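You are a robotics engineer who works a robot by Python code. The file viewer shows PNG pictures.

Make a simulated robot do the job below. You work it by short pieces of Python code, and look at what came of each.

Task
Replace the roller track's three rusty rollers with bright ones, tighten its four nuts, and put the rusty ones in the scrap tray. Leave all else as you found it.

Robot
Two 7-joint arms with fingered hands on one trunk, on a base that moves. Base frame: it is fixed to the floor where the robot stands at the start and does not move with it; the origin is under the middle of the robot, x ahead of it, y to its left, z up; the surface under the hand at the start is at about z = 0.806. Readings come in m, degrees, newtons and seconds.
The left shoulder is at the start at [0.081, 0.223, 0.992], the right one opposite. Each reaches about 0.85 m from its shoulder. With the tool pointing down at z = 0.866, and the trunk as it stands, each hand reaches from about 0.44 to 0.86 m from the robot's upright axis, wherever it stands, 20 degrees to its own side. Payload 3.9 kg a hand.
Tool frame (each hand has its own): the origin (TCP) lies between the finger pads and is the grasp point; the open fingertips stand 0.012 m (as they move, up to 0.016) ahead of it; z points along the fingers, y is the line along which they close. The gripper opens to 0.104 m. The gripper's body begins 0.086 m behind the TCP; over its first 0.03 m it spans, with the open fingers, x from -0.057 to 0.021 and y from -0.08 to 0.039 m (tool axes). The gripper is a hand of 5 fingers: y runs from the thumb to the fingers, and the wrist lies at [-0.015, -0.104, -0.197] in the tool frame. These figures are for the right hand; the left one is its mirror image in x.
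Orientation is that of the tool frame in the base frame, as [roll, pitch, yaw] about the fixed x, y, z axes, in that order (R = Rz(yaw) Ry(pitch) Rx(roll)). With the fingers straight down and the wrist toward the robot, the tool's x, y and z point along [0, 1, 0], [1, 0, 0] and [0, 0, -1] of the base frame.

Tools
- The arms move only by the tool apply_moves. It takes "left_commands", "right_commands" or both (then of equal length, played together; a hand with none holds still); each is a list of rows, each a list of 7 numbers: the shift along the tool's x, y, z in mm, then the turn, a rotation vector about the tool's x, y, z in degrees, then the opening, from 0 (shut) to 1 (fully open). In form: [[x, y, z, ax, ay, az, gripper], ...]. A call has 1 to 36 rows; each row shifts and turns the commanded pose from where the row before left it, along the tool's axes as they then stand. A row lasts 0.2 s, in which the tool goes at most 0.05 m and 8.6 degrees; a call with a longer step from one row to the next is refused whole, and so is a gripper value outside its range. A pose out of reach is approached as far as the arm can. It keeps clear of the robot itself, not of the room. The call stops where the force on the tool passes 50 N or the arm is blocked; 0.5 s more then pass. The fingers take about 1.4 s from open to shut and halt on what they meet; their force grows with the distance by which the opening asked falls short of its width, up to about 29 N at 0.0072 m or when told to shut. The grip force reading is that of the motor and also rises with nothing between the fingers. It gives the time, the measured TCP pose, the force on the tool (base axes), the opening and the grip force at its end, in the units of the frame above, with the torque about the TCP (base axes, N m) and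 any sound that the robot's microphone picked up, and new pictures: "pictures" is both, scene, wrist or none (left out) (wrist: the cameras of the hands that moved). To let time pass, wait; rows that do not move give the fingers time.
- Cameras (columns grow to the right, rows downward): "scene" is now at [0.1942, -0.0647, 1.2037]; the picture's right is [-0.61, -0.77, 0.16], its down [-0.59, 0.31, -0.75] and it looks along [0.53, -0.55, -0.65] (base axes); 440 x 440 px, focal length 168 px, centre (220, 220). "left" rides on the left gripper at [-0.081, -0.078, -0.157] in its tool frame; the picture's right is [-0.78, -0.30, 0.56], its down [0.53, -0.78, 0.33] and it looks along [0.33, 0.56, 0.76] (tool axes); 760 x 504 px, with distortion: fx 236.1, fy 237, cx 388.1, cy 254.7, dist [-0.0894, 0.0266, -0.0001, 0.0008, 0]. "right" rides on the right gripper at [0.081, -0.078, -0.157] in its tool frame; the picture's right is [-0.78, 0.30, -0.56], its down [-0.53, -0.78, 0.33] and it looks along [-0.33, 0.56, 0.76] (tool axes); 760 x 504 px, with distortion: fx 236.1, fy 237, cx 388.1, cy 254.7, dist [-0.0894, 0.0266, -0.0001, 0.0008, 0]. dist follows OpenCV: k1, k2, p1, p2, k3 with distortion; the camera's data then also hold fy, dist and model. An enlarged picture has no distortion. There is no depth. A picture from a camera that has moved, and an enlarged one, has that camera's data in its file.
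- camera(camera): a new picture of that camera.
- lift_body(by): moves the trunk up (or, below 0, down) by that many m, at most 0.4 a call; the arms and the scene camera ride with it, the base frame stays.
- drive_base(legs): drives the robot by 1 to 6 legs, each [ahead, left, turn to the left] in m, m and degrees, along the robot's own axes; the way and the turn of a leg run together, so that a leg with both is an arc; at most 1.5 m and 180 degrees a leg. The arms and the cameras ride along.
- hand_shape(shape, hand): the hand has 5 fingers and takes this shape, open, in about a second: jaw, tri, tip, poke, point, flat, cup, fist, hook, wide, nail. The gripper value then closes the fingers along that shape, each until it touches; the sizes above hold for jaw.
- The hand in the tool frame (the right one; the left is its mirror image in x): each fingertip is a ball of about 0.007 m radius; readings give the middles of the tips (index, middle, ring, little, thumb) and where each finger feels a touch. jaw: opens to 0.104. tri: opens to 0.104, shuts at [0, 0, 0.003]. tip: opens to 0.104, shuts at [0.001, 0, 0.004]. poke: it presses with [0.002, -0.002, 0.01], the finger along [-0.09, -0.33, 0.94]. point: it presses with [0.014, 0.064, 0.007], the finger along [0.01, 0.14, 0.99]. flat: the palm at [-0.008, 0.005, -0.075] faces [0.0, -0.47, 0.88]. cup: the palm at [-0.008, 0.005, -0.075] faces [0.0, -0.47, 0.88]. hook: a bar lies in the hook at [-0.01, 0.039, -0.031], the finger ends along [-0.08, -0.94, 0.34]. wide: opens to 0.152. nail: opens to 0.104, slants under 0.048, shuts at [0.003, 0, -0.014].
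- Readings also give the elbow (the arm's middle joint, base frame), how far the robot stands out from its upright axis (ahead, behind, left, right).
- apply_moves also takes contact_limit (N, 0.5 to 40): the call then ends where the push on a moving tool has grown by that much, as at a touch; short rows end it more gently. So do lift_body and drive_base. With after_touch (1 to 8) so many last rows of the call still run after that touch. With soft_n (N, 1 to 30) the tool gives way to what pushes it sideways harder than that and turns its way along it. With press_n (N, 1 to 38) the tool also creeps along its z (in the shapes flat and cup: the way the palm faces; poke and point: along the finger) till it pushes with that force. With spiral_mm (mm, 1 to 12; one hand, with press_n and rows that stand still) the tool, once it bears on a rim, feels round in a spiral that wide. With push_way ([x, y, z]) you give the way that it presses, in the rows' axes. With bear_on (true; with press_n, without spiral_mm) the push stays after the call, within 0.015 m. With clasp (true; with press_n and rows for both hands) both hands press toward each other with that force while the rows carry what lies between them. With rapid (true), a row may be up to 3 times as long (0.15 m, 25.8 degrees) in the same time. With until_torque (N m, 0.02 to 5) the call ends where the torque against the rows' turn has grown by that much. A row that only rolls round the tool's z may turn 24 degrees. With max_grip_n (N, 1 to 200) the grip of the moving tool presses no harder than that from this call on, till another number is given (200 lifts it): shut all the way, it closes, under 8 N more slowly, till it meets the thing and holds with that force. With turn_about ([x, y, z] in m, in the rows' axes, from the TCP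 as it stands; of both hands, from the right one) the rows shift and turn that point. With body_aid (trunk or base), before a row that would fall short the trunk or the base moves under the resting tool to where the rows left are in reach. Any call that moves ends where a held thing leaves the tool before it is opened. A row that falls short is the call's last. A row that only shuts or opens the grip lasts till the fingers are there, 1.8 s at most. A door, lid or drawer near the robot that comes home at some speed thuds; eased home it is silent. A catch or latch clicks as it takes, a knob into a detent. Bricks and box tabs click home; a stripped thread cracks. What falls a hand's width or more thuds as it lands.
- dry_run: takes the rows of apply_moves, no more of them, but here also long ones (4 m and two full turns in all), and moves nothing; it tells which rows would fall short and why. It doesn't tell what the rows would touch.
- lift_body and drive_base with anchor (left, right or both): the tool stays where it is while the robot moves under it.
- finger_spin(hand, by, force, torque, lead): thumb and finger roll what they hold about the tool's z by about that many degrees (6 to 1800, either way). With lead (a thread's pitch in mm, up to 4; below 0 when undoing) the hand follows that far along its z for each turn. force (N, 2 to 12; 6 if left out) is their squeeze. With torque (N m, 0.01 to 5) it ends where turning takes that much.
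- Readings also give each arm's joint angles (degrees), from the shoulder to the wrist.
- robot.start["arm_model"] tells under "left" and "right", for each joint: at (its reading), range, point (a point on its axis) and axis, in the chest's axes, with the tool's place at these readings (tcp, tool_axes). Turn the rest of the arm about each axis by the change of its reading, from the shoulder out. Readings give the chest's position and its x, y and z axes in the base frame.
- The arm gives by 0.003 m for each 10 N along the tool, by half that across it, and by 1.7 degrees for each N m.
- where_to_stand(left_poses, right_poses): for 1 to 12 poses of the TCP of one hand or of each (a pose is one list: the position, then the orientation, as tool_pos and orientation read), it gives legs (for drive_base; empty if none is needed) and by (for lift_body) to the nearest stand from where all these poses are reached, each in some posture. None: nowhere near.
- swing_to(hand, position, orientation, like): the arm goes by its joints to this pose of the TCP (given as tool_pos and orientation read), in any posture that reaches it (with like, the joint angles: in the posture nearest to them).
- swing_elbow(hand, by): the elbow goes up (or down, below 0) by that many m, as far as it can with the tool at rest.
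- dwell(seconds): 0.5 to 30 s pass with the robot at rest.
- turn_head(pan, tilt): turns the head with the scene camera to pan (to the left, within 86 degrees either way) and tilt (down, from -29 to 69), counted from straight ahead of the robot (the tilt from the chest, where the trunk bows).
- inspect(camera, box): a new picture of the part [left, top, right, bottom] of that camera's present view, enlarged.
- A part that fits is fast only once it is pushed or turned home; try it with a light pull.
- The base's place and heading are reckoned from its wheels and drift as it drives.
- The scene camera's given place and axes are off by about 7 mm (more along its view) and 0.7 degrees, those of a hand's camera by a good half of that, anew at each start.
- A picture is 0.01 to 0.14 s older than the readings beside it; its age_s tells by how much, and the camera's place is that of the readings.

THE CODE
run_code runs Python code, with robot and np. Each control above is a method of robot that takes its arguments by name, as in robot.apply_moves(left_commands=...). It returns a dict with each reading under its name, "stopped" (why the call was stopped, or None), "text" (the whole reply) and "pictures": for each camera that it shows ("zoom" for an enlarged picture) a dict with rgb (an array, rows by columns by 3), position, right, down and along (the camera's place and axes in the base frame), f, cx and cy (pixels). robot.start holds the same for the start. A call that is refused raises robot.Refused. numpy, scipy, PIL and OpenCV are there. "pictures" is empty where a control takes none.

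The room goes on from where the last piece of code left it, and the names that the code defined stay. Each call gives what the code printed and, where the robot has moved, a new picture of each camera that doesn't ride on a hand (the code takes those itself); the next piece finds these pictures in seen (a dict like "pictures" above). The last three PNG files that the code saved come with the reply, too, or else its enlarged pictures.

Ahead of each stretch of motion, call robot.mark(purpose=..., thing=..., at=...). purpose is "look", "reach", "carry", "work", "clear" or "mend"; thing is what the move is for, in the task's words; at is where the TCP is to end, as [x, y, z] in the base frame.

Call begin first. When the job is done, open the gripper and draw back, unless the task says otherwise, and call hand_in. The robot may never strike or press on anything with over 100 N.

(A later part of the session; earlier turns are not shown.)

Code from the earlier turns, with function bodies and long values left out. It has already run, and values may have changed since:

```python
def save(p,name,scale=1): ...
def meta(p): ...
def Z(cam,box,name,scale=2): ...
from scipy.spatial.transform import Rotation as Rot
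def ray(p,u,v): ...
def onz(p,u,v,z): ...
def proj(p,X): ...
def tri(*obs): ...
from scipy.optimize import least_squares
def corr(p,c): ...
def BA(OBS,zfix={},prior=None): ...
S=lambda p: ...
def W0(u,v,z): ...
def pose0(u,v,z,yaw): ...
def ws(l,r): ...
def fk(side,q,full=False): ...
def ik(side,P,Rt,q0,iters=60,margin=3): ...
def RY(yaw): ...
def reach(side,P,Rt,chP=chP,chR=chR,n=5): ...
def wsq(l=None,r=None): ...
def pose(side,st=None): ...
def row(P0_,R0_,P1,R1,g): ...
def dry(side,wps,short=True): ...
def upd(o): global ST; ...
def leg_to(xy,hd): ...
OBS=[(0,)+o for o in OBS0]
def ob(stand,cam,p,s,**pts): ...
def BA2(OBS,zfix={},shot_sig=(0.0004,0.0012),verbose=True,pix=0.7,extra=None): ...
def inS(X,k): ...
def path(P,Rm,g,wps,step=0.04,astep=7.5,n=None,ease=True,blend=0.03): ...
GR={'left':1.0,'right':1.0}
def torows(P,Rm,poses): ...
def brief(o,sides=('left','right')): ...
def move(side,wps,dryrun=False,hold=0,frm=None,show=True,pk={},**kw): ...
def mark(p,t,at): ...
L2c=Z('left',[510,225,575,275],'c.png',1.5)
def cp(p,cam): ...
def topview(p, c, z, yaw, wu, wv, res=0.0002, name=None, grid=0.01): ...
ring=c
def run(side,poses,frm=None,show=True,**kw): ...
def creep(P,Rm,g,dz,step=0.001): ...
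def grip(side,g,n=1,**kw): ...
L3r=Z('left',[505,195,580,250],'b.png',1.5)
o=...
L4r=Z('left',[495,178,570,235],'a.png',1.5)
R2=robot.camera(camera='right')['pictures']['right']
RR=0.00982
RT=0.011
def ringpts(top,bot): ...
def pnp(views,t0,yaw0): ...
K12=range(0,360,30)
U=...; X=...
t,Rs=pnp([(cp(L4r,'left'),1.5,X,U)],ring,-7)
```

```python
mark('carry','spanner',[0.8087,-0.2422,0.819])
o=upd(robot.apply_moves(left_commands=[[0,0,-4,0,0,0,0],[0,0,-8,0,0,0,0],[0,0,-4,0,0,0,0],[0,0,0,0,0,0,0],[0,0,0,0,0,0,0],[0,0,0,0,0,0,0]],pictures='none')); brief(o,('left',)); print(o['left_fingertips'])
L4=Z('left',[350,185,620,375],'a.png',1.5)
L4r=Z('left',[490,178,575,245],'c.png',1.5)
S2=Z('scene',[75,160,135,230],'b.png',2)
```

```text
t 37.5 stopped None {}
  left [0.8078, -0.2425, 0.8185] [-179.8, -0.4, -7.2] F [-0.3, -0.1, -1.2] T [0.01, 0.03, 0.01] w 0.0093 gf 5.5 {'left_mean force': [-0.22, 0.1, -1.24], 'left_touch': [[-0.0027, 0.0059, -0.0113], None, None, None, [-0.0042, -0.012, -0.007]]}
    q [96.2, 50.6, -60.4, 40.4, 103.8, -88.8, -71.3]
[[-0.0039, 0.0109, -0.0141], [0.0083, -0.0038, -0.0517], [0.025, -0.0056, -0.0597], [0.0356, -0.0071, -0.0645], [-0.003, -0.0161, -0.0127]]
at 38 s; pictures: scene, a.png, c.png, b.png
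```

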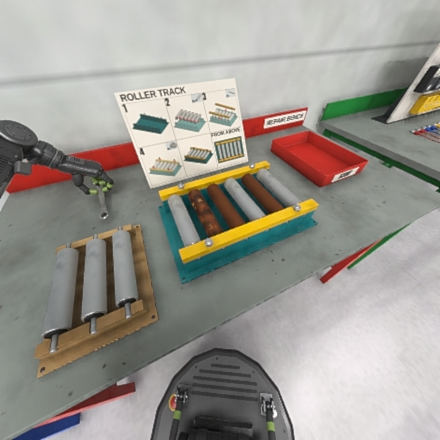

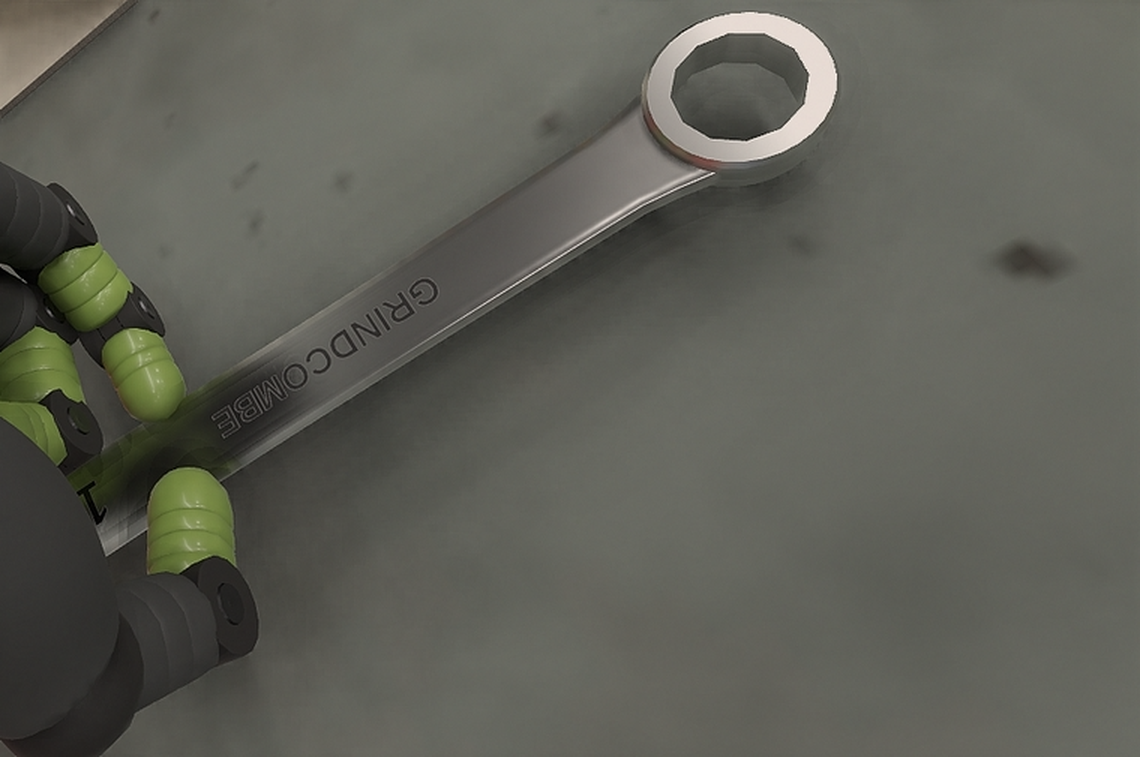

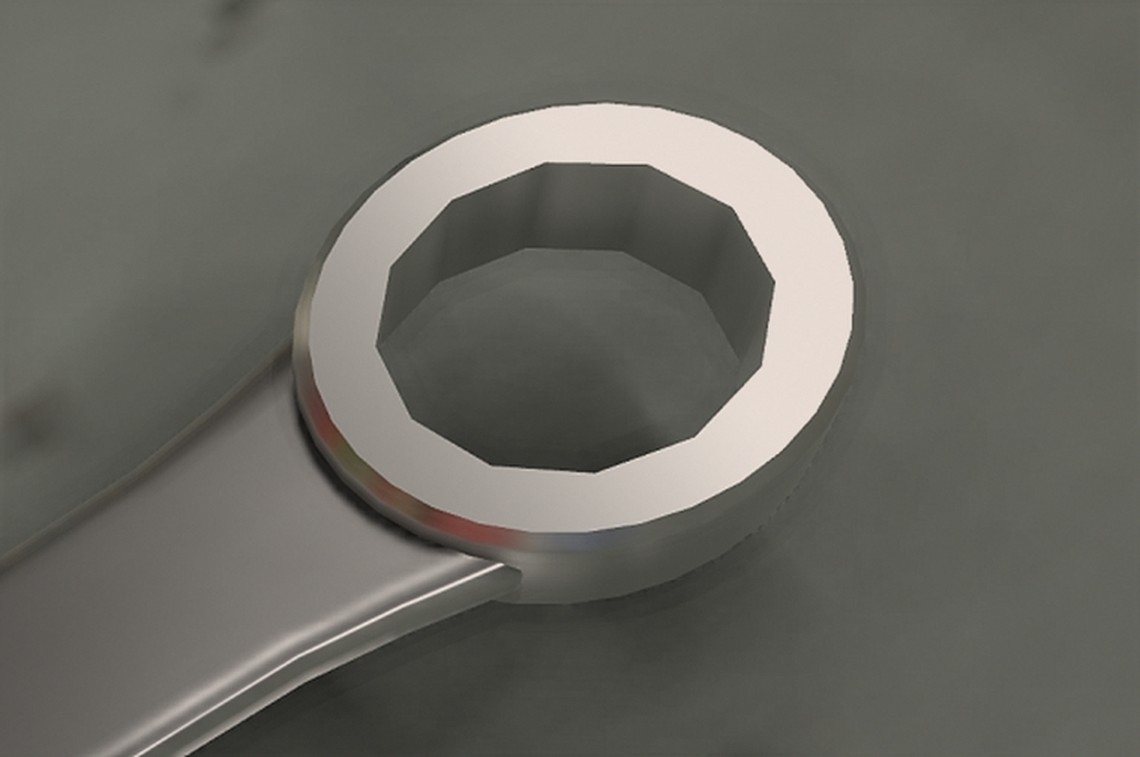

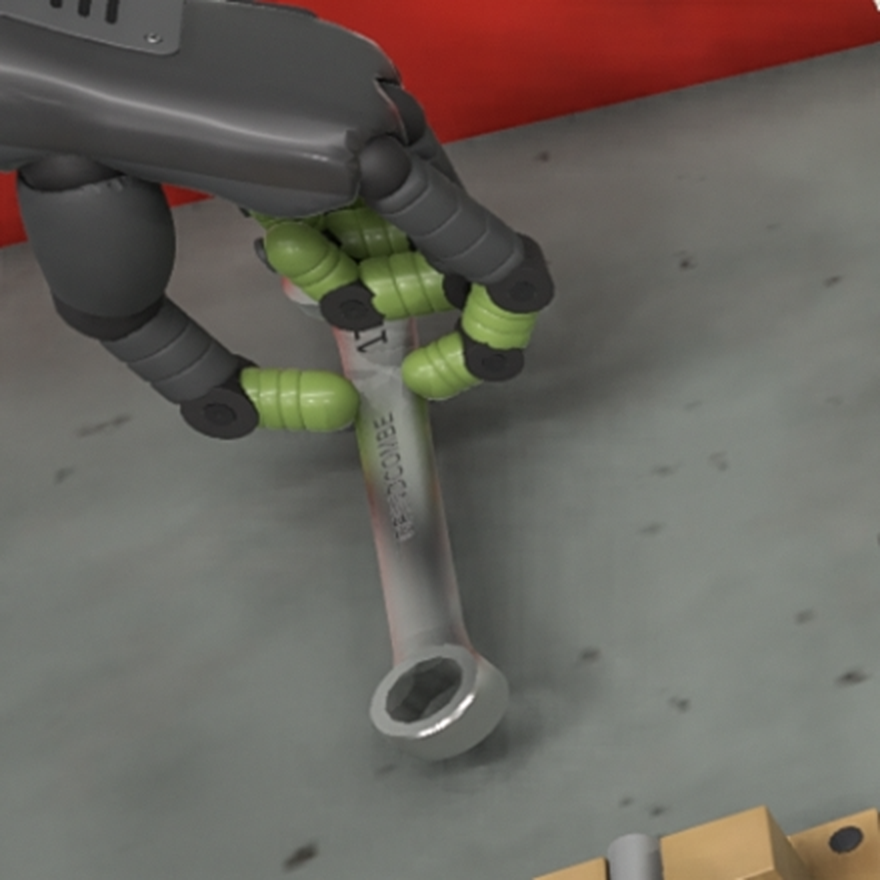

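```python
X,U=ringpts(dict(zip(K12,[(411,418),(491,465),(595,472),(695,436),(761,364),(775,282),(733,207),(647,164),(545,162),(452,199),(390,267),(376,346)])),{180:(700,292),210:(621,251),240:(527,248),270:(438,283)})
t,Rs=pnp([(cp(L4r,'left'),1.5,X,U)],ring,-7)
P,Rm=pose('left'); tS=Rm.T@(t-P); RS=Rm.T@Rs; print('in hand',tS)
ob(1,'left',L3r,1.5,ring=(531,256))
OBS=[o for o in OBS if not(o[3]=='ring' and o[2]['f']==L3r['f'])]
CAL,TS,PW,SH=BA2(OBS,{'spot1':(.800,.0007)})
for k in['wFRo','wFLo','wNRo','wNLo','kFR','sFL','sNL','sNR','sFR','spot1','ring']: print(k,inS(PW[k],1))
```

```text
pnp [ 0.687  -0.2315  0.8235] rpy [-10.0658  -4.6487  -3.2271] rms 0.39
in hand [-0.1212  0.0042 -0.0059]
pix rms 0.36086918107645066
scene [ 2.491  -3.7173 -9.8268] [-0.2193  0.448   0.2399] sd [1.0751 1.2734 1.2922]
left [ 1.0822 -1.9486  2.0256] [ 0.4693 -0.3089  0.2581] sd [0.8098 0.8475 1.0856]
right [ 1.6499  3.2669 -4.9859] [ 0.006   0.1459 -0.2598] sd [1.1379 1.0526 1.2173]
stands [[ 0.      0.      0.    ]
 [ 0.2208 -0.2562 -0.051 ]]
shot rms [0.0954 0.0667 0.2368 0.0379 0.0185 0.019 ]
wFRo [ 0.5889 -0.295   0.8367]
wFLo [ 0.6128 -0.1174  0.8378]
wNRo [ 0.3541 -0.2634  0.8375]
wNLo [ 0.3778 -0.0861  0.838 ]
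kFR [ 0.6015 -0.3037  0.8055]
sFL [ 0.6078 -0.4648  0.8892]
sNL [ 0.3902 -0.4358  0.8895]
sNR [ 0.3576 -0.6816  0.8886]
sFR [ 0.5758 -0.7105  0.8887]
spot1 [ 0.6749 -0.1897  0.7998]
ring [ 0.6876 -0.227   0.8108]
at 38 s; pictures: none, as the robot has not moved
```

```python
def RYP(yaw,pitch): return Rot.from_euler('z',yaw,degrees=True).as_matrix()@Rot.from_euler('y',pitch,degrees=True).as_matrix()@RY(0)
Rh=RYP(-9,12); ringT=np.array([0.5955,-0.2357,0.8485+0.012])
Ph=ringT-Rh@tS; print(Ph)
P,Rm=pose('left')
wps=[(np.r_[P[:2]-[0.02,0],0.836],RYP(-8,9),0),(Ph,Rh,0)]
move('left',wps,dryrun=True,pk=dict(step=0.012,astep=2.5))
mark('mend','spanner',Ph-[0,0,0.02])
o=move('left',wps,pk=dict(step=0.012,astep=2.5),hold=2); print(o['left_fingertips'])
L5=Z('left',[350,165,640,375],'a.png',1.5)
L5r=Z('left',[490,178,575,245],'c.png',1.5)
S2=Z('scene',[70,175,140,250],'b.png',2)
```

```text
[ 0.712  -0.2499  0.8296]
12 rows: every row is in reach
left fingertips at the last pose, as now bent (base frame): [[0.71, -0.26, 0.845], [0.732, -0.249, 0.879], [0.75, -0.249, 0.883], [0.762, -0.25, 0.887], [0.715, -0.234, 0.844]]
t 40.8 stopped None {}
  left [0.7127, -0.2491, 0.8307] [179.8, 12.0, -9.2] F [-0.2, 0.9, -0.7] T [-0.01, 0.01, 0.0] w 0.0092 gf 13.0 {'left_mean force': [-0.06, 0.01, -0.93], 'left_touch': [[-0.0034, 0.0073, -0.01], None, None, None, [-0.0005, -0.0101, -0.0066]]}
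    q [90.5, 59.4, -59.2, 63.5, 112.8, -92.6, -52.6]
    err mm [0.6841 0.8005 1.1337] deg [-0.1932  0.0309 -0.1584] new keys {'left_mean force': [-0.06, 0.01, -0.93], 'left_touch': [[-0.0034, 0.0073, -0.01], None, None, None, [-0.0005, -0.0101, -0.0066]], 'right_mean force': [-0.18, -0.15, 0.23], "left joints allow a turn about the tool's z of": [30.0, -200.0]}
[[-0.0049, 0.0109, -0.012], [0.0077, -0.0029, -0.0527], [0.0248, -0.0052, -0.0601], [0.0363, -0.0071, -0.0659], [-0.0021, -0.0152, -0.0148]]
at 41 s; pictures: scene, a.png, c.png, b.png
```

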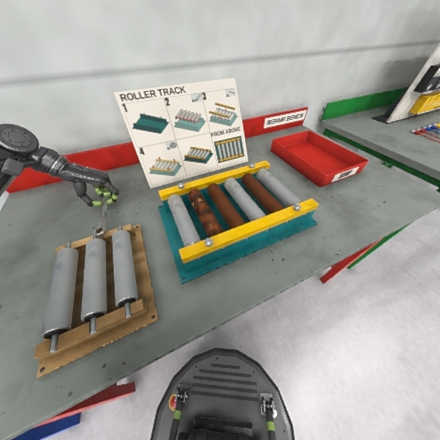

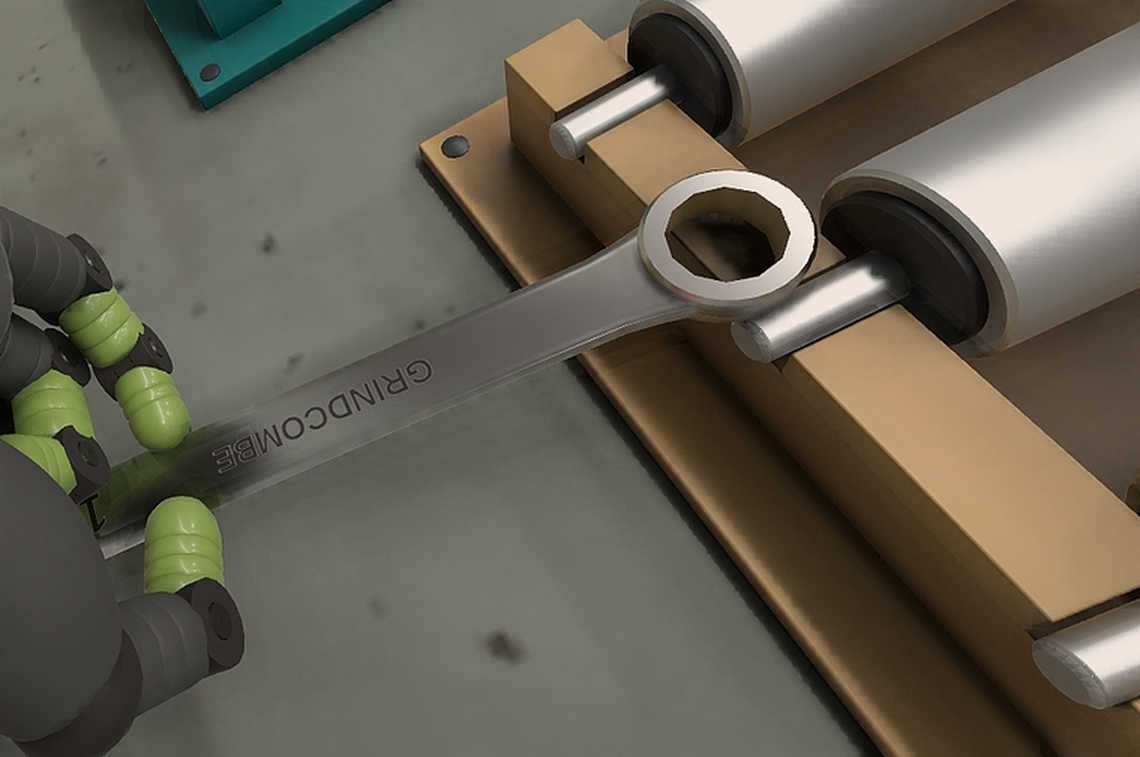

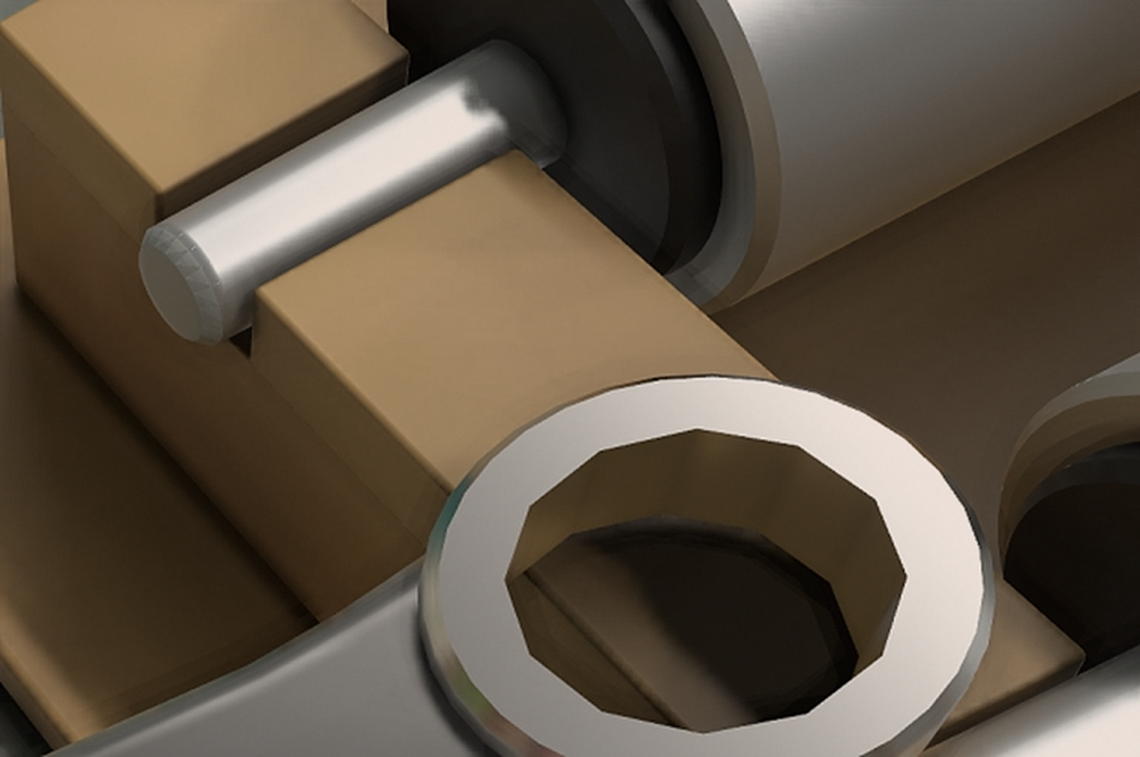

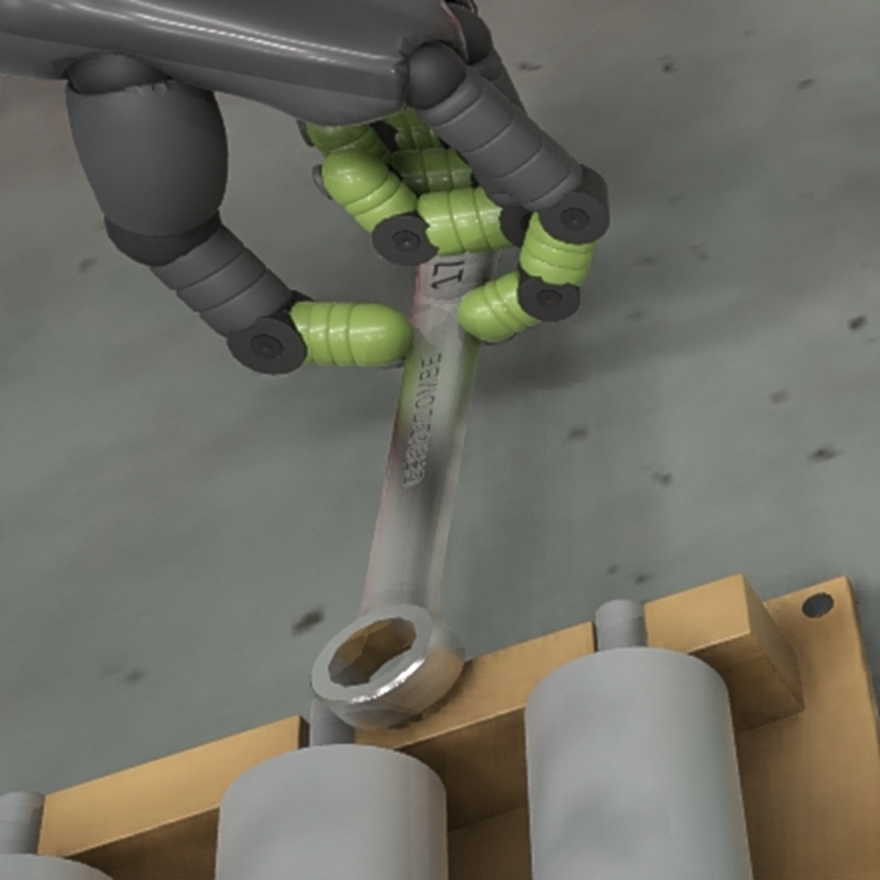

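```python
X,U=ringpts(dict(zip(K12,[(528,656),(602,714),(703,733),(806,713),(882,656),(907,576),(875,498),(797,446),(697,429),(600,451),(529,506),(505,580)])),{180:(829,582),210:(754,532),240:(658,515)})
t,Rs=pnp([(cp(L5r,'left'),1.5,X,U)],ringT,-7)
P,Rm=pose('left'); tS=Rm.T@(t-P); RS=Rm.T@Rs; print('in hand',tS)
print('ring low',min((t+Rs@[0.014*np.cos(a),0.014*np.sin(a),-RT])[2] for a in np.linspace(0,6.28,30)),'head tip',t+Rs@[0.19,0,-0.009],'grip',t+Rs@[0.118,0,-0.0055])
pp=cp(L5,'left')
for n,(u,v) in dict(corner=(505,60),slot1a=(553,116),slot1b=(586,146),slot2b=(790,357),slot3a=(1048,622)).items(): print(n,onz(pp,u/1.5,v/1.5,0.837))
```

```text
pnp [ 0.5972 -0.2211  0.8501] rpy [ -6.3282   1.8333 -11.9008] rms 0.74
in hand [-0.1199 -0.0092  0.0056]
ring low 0.8375383070739101 head tip [ 0.7826 -0.2611  0.8351] grip [ 0.7123 -0.2459  0.8408]
corner [ 0.5882 -0.2945  0.837 ]
slot1a [ 0.5923 -0.2725  0.837 ]
slot1b [ 0.5932 -0.2607  0.837 ]
slot2b [ 0.6015 -0.1999  0.837 ]
slot3a [ 0.6081 -0.1503  0.837 ]
at 41 s; pictures: none, as the robot has not moved
```

```python
P,Rm=pose('left'); Rh=RYP(-6,12)
A1=P+[-0.001,-0.007,0.004]; A2=P+[-0.002,-0.010,0.002]; A3=P+[-0.003,-0.008,-0.018]
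poses=path(P,Rm,0,[(A1,RYP(-7,12),0),(A2,Rh,0),(A3,Rh,0)],step=0.005,astep=1.5,ease=False,blend=0.003)+creep(A3,Rh,0,-0.009)
o=run('left',poses,contact_limit=2.5)
L5=Z('left',[350,165,640,375],'a.png',1.5)
L5r=Z('left',[490,165,590,240],'c.png',1.5)
S2=Z('scene',[70,175,140,250],'b.png',2)
```

```text
t 43.0 stopped stopped in row 8 (left hand): the force on the tool changed by as much as was asked; the commanded pose now lies on the row's line, as far along as the tool got {}
  left [0.7103, -0.2571, 0.8174] [179.9, 12.4, -6.1] F [0.5, -0.2, 0.0] T [0.04, 0.09, 0.03] w 0.0053 gf 29.2 {'left_touch': [[-0.0033, 0.0058, -0.012], None, None, None, [0.0012, -0.0108, -0.0051]]}
    q [87.9, 60.1, -58.7, 66.5, 112.3, -88.6, -49.0]
    err mm [ 0.6  0.  13.7] deg [-0.055   0.4081 -0.0789] {'left_touch': [[-0.0033, 0.0058, -0.012], None, None, None, [0.0012, -0.0108, -0.0051]], "left joints allow a turn about the tool's z of": [40.0, -200.0], 'stopped in row 8 (left hand)': "the force on the tool changed by as much as was asked; the commanded pose now lies on the row's line, as far along as the tool got"}
    tips [[-0.0035, 0.0093, -0.0152], [0.0088, -0.0031, -0.0578], [0.0248, -0.0046, -0.0638], [0.0377, -0.0063, -0.0691], [-0.0021, -0.0154, -0.0117]]
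at 43 s; pictures: scene, a.png, c.png, b.png
```

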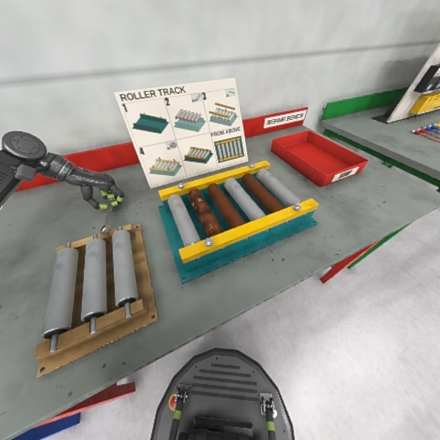

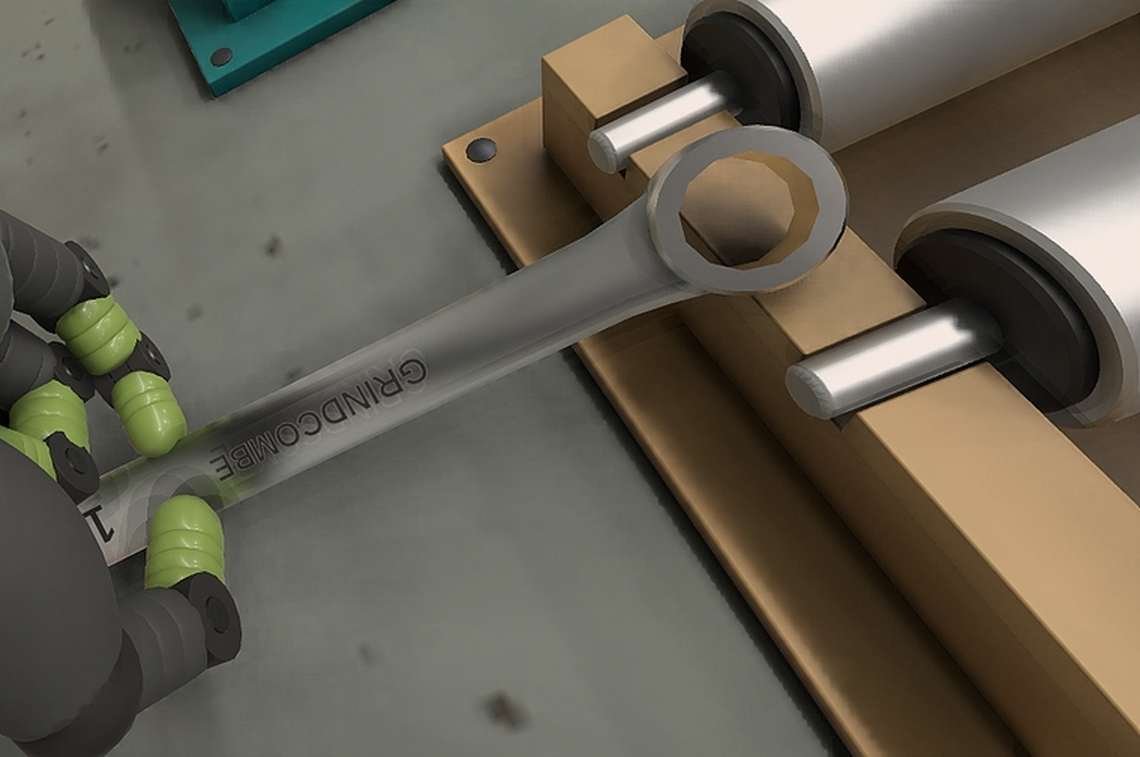

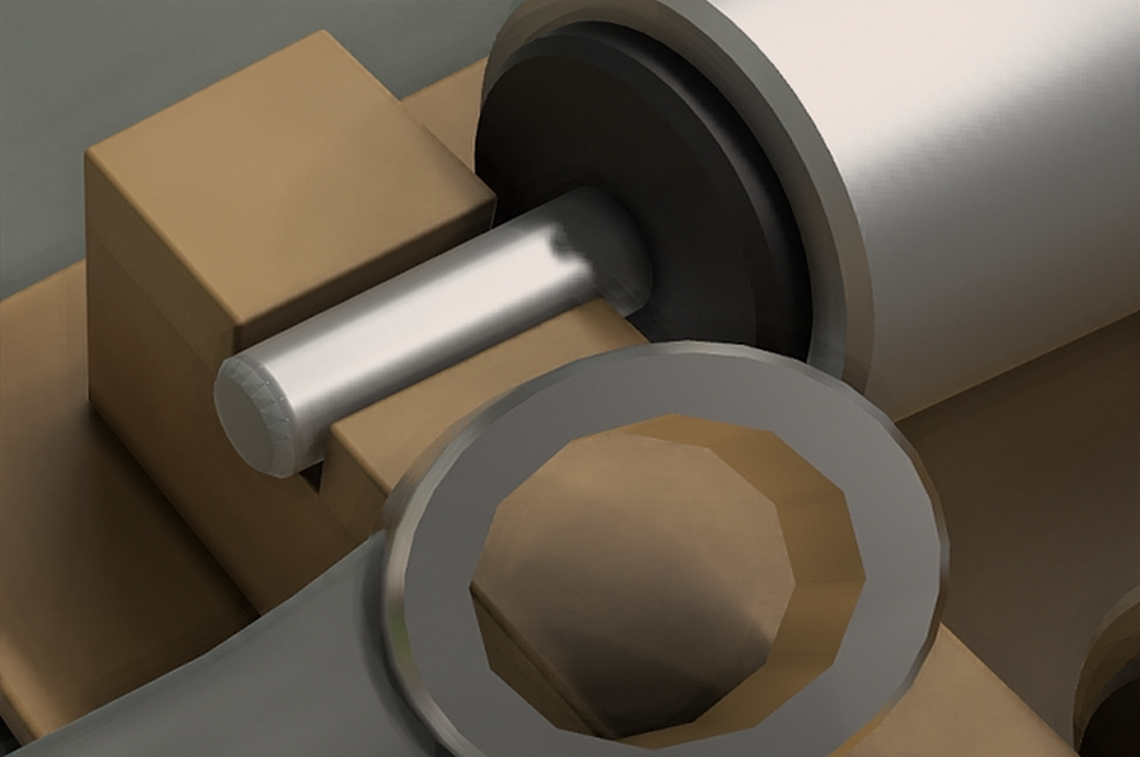

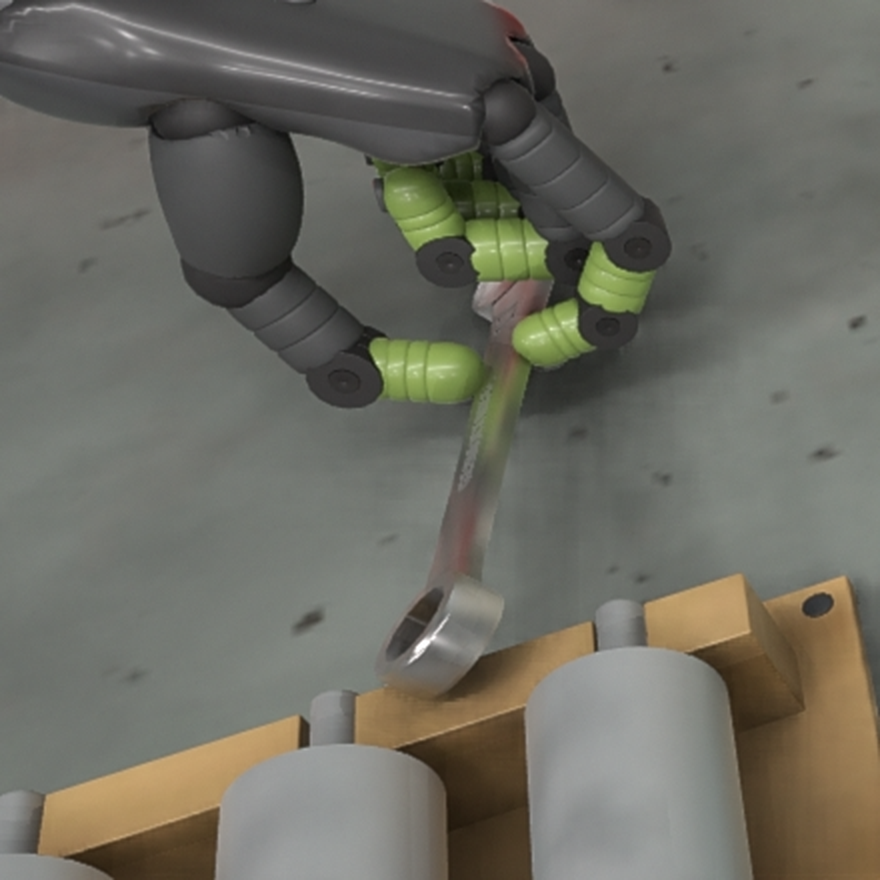

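```python
X,U=ringpts(dict(zip(K12,[(491,667),(560,729),(657,748),(758,725),(833,663),(866,577),(843,491),(774,431),(674,413),(572,439),(497,503),(470,584)])),{120:(766,664),150:(796,585),180:(776,505),210:(710,449),90:(694,722),240:(617,433)})
t,Rs=pnp([(cp(L5r,'left'),1.5,X,U)],ringT,-7)
print('ring low',min((t+Rs@[0.014*np.cos(a),0.014*np.sin(a),-RT])[2] for a in np.linspace(0,6.28,30)),'head low',min((t+Rs@[0.181+0.018*np.cos(a),0.018*np.sin(a),-0.0088])[2] for a in np.linspace(0,6.28,30)),'grip',t+Rs@[0.118,0,-0.0055],'ring mid',t+Rs@[0,0,-0.0055])
```

```text
pnp [ 0.596  -0.2332  0.8532] rpy [-30.0092  10.9234  -9.8541] rms 0.75
ring low 0.8365490467122894 head low 0.802025028478237 grip [ 0.7088 -0.2556  0.8262] ring mid [ 0.5946 -0.2358  0.8486]
at 43 s; pictures: none, as the robot has not moved
```

```python
P,Rm=pose('left')
poses=[(P+[0,0,dz],Rm,g) for dz,g in[(-0.001,0.06),(-0.002,0.09),(-0.003,0.12),(-0.004,0.15),(-0.004,0.18),(-0.004,0.22),(-0.004,0.28),(0.0,0.34),(0.007,0.40),(0.012,0.42)]]
o=run('left',poses)
L5=Z('left',[350,165,640,375],'a.png',1.5)
L5r=Z('left',[495,185,580,245],'c.png',1.5)
S2=Z('scene',[70,175,140,250],'b.png',2)
```

```text
t 45.6 stopped None {}
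  left [0.7112, -0.2578, 0.8277] [179.9, 12.3, -6.0] F [0.3, -0.2, -0.3] T [0.0, 0.01, 0.01] w 0.043 gf 0.0 {}
    q [88.9, 60.0, -58.1, 66.4, 111.9, -89.8, -48.2]
    err mm [ 0.9 -0.7 -1.7] deg [-0.0105 -0.0994  0.1   ] {"left joints allow a turn about the tool's z of": [40.0, -200.0]}
    tips [[-0.0005, 0.029, -0.0143], [0.0075, -0.0039, -0.0467], [0.025, -0.007, -0.0564], [0.0374, -0.0077, -0.0623], [-0.002, -0.0298, -0.0152]]
at 46 s; pictures: scene, a.png, c.png, b.png
```

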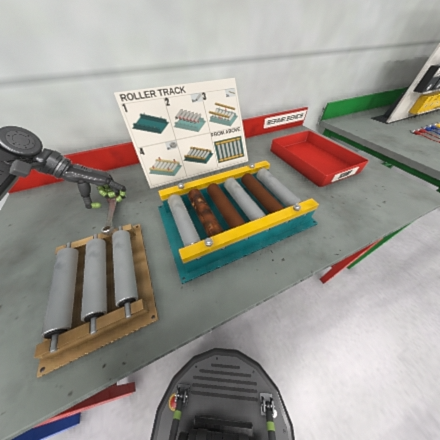

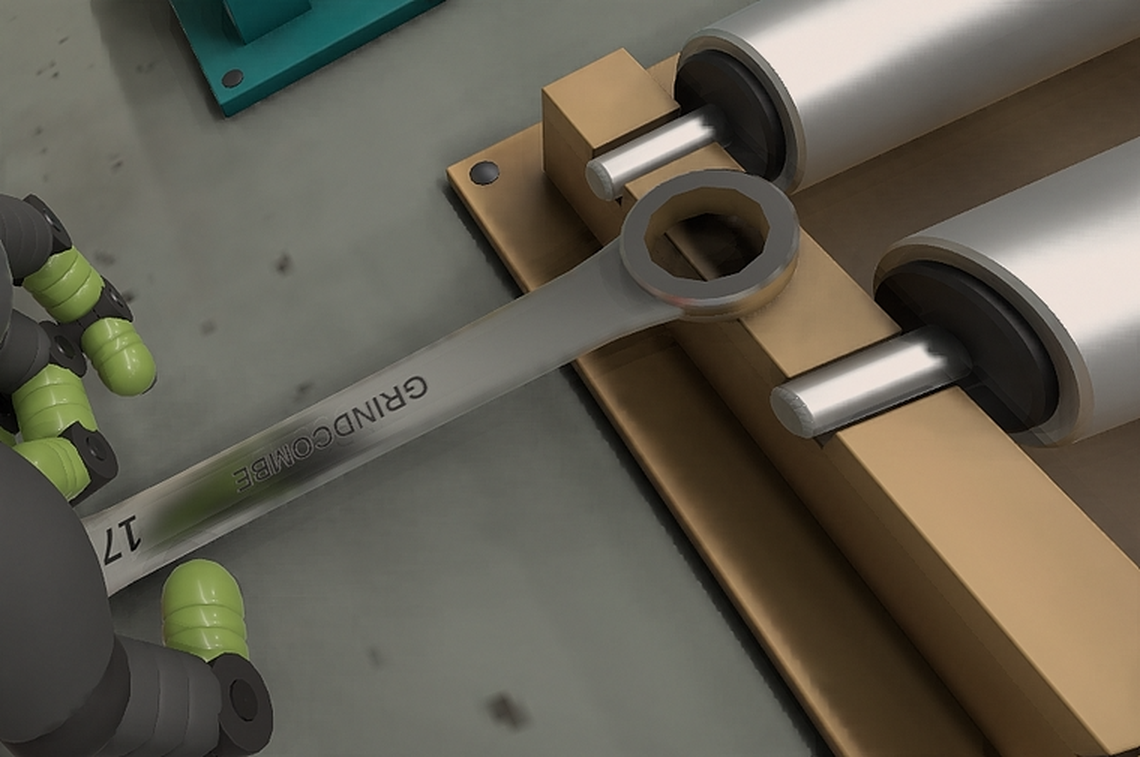

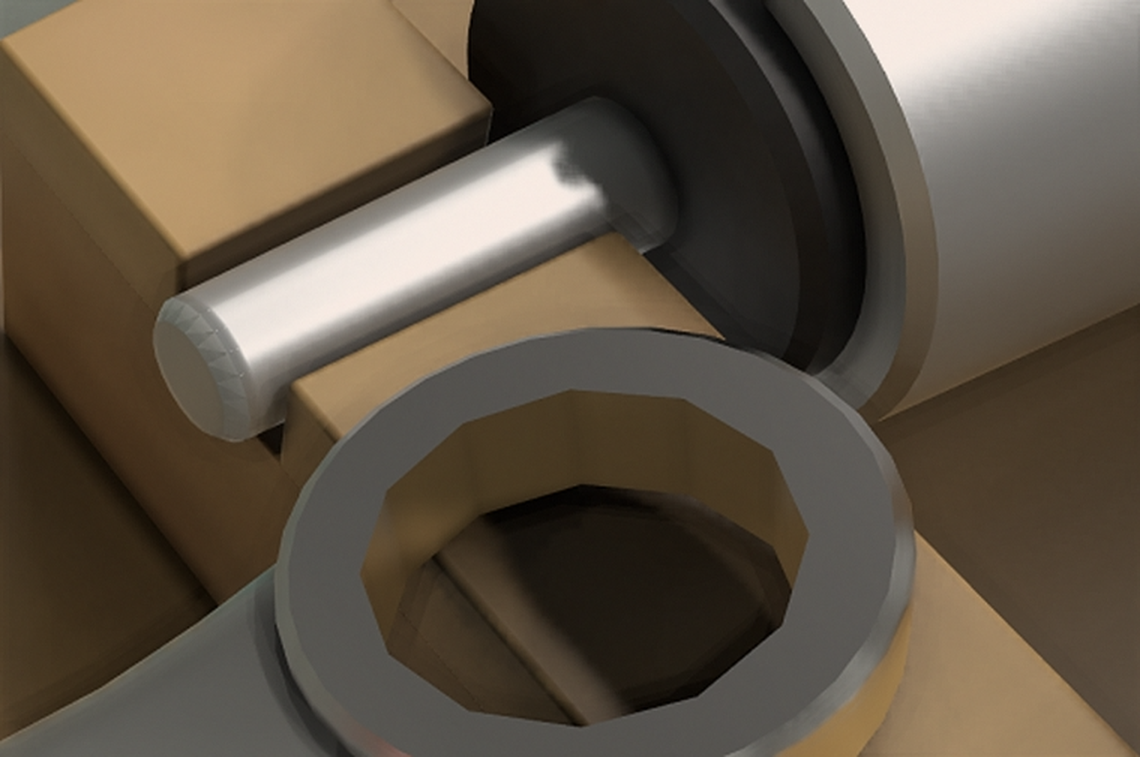

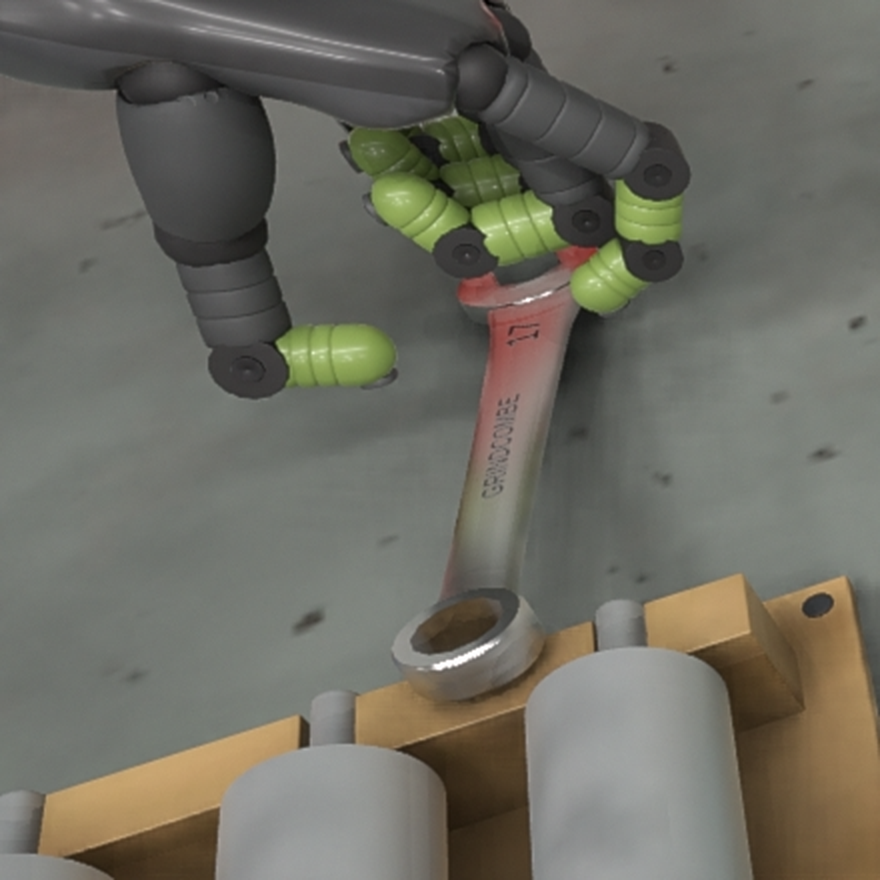

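```python
X,U=ringpts(dict(zip(K12,[(388,652),(471,711),(582,727),(696,697),(783,625),(809,535),(772,448),(686,399),(575,390),(464,423),(386,491),(360,573)])),{240:(581,484),210:(690,493),270:(478,517),180:(772,544)})
t,Rs=pnp([(cp(L5r,'left'),1.5,X,U)],ringT,-7)
print('head low',min((t+Rs@[0.181+0.018*np.cos(a),0.018*np.sin(a),-0.0088])[2] for a in np.linspace(0,6.28,30)))
e=Rot.from_matrix(Rs).as_euler('xyz',degrees=True)
# text centre line as a check
pp=cp(L5,'left')
def onplane(p,u,v,X0,nrm):
    o_,d=ray(p,u,v); return o_+d*((X0-o_)@nrm)/(d@nrm)
for uv in[(417,386),(243,480),(122,540)]: print(Rs.T@(onplane(pp,uv[0]/1.5,uv[1]/1.5,t+Rs@[0,0,-0.003],Rs[:,2])-t))
Rh=RYP(e[2],12.0); mid=t+Rs@[0.122,0,-0.0055]; print('mid',mid)
Pg=mid-Rh@[0,-0.0015,0.0028]; print(Pg)
```

```text
pnp [ 0.5945 -0.2377  0.8484] rpy [-0.0309 11.3082 -8.6187] rms 0.94
head low 0.8007043995699687
[ 0.0602 -0.001  -0.003 ]
[ 0.1061 -0.0005 -0.003 ]
[ 0.143  -0.0013 -0.003 ]
mid [ 0.7117 -0.2555  0.819 ]
[ 0.7121 -0.2571  0.8218]
at 46 s; pictures: none, as the robot has not moved
```

```python
Rh=RYP(-9.0,11.5); Pg=np.array([0.7121,-0.2572,0.8212])
mark('reach','spanner',Pg)
o=upd(robot.hand_shape(shape='tri',hand='left')); GR['left']=1.0
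P,Rm=pose('left')
o=run('left',path(P,Rm,1.0,[(Pg,Rh,0.28)],n=6))
L5=Z('left',[350,165,640,375],'a.png',1.5)
S2=Z('scene',[70,175,140,250],'b.png',2)
```

```text
t 48.4 stopped None {}
  left [0.7098, -0.2569, 0.8219] [-179.9, 11.1, -8.9] F [0.6, -0.9, 0.5] T [0.0, 0.02, 0.0] w 0.0306 gf 0.0 {}
    q [88.6, 59.4, -58.1, 65.9, 111.5, -90.6, -51.5]
    err mm [-2.3  0.3  0.7] deg [ 0.0346 -0.4104  0.0804] {"left joints allow a turn about the tool's z of": [40.0, -200.0]}
    tips [[-0.0082, 0.0196, 0.0033], [0.0092, 0.0215, 0.0028], [0.025, -0.007, -0.0564], [0.0374, -0.0077, -0.0623], [0.0004, -0.0222, 0.0026]]
at 48 s; pictures: scene, a.png, b.png
```

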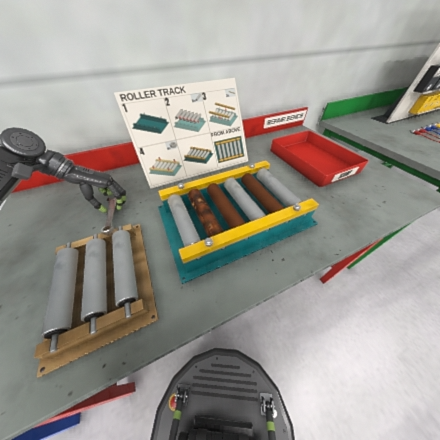

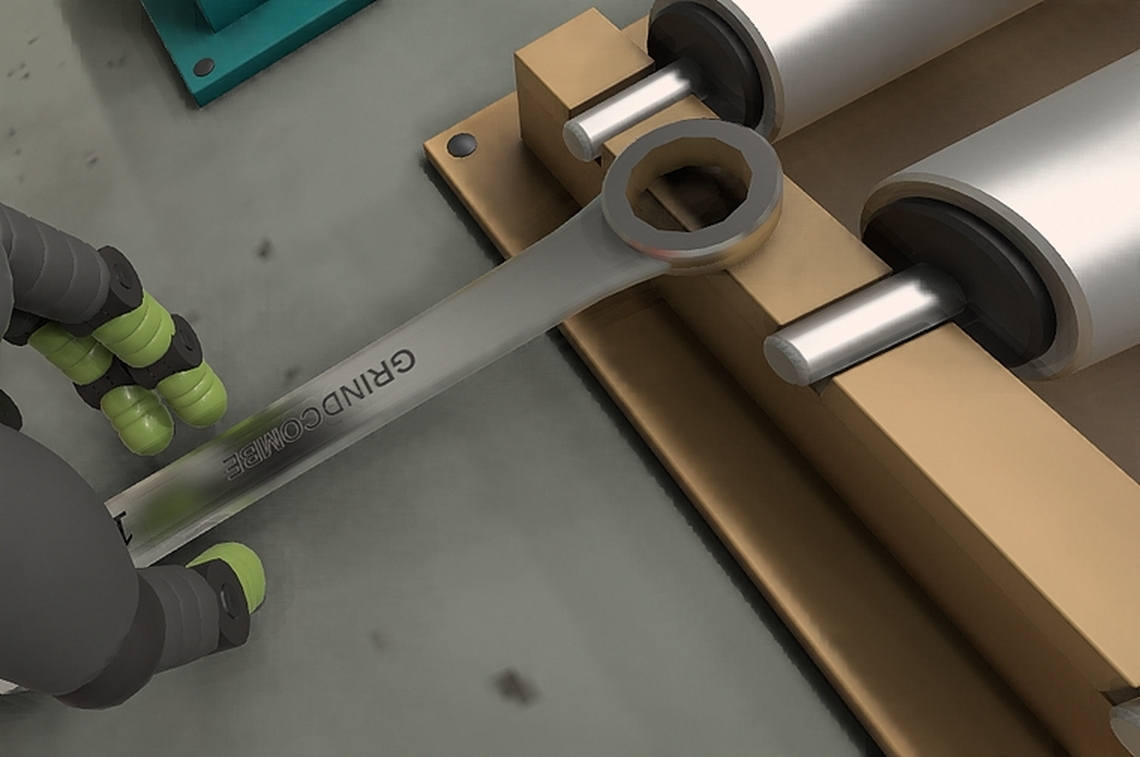

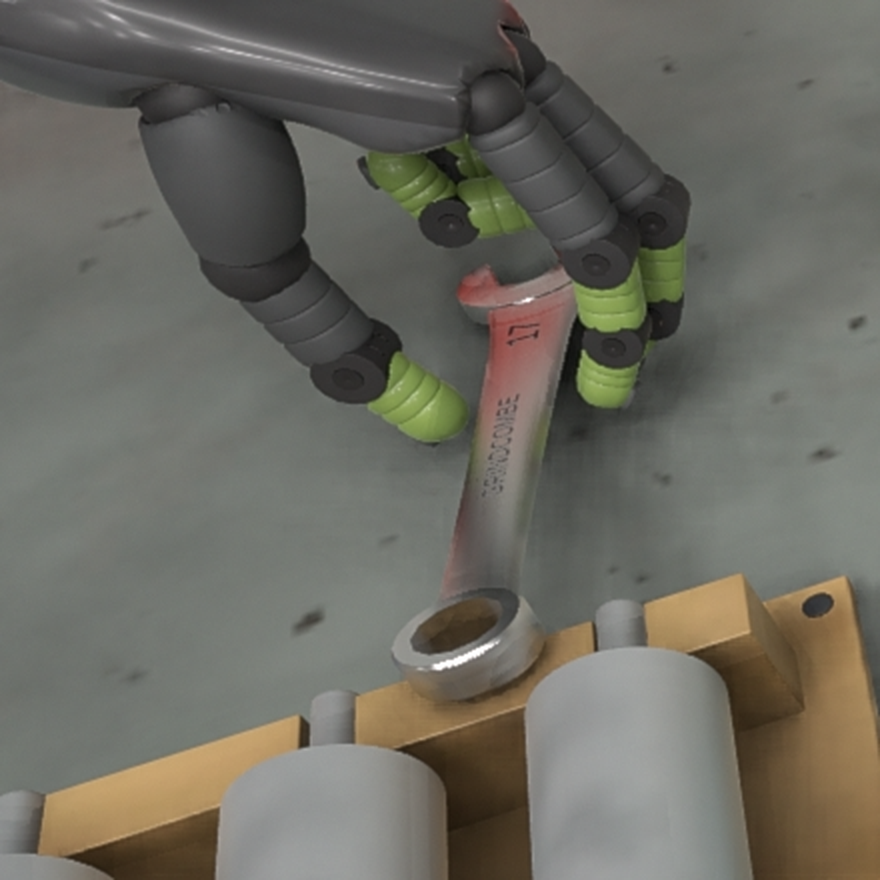

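```python
o=upd(robot.apply_moves(left_commands=[[0,0,1.2,0,0,0,0.22],[0,0,0,0,0,0,0.0],[0,0,0,0,0,0,0.0],[0,0,0,0,0,0,0.0]],pictures='none')); GR['left']=0; brief(o,('left',)); print(o['left_fingertips'])
L5=Z('left',[350,165,640,375],'a.png',1.5)
S2=Z('scene',[70,175,140,250],'b.png',2)
```

```text
t 50.1 stopped None {}
  left [0.7098, -0.2571, 0.8193] [-179.7, 11.1, -8.9] F [-0.4, -0.5, -0.8] T [0.01, 0.01, 0.02] w 0.0048 gf 28.6 {'left_mean force': [0.01, 0.2, -0.1], 'left_touch': [[-0.011, 0.011, -0.0138], None, [0.0295, 0.0067, -0.0361], None, None]}
    q [88.4, 59.5, -58.1, 66.0, 111.5, -90.4, -51.6]
[[-0.0092, 0.006, 0.0015], [0.0115, 0.0002, -0.001], [0.025, -0.0057, -0.0634], [0.0361, -0.0072, -0.0687], [-0.0008, 0.0055, -0.0029]]
at 50 s; pictures: scene, a.png, b.png
```

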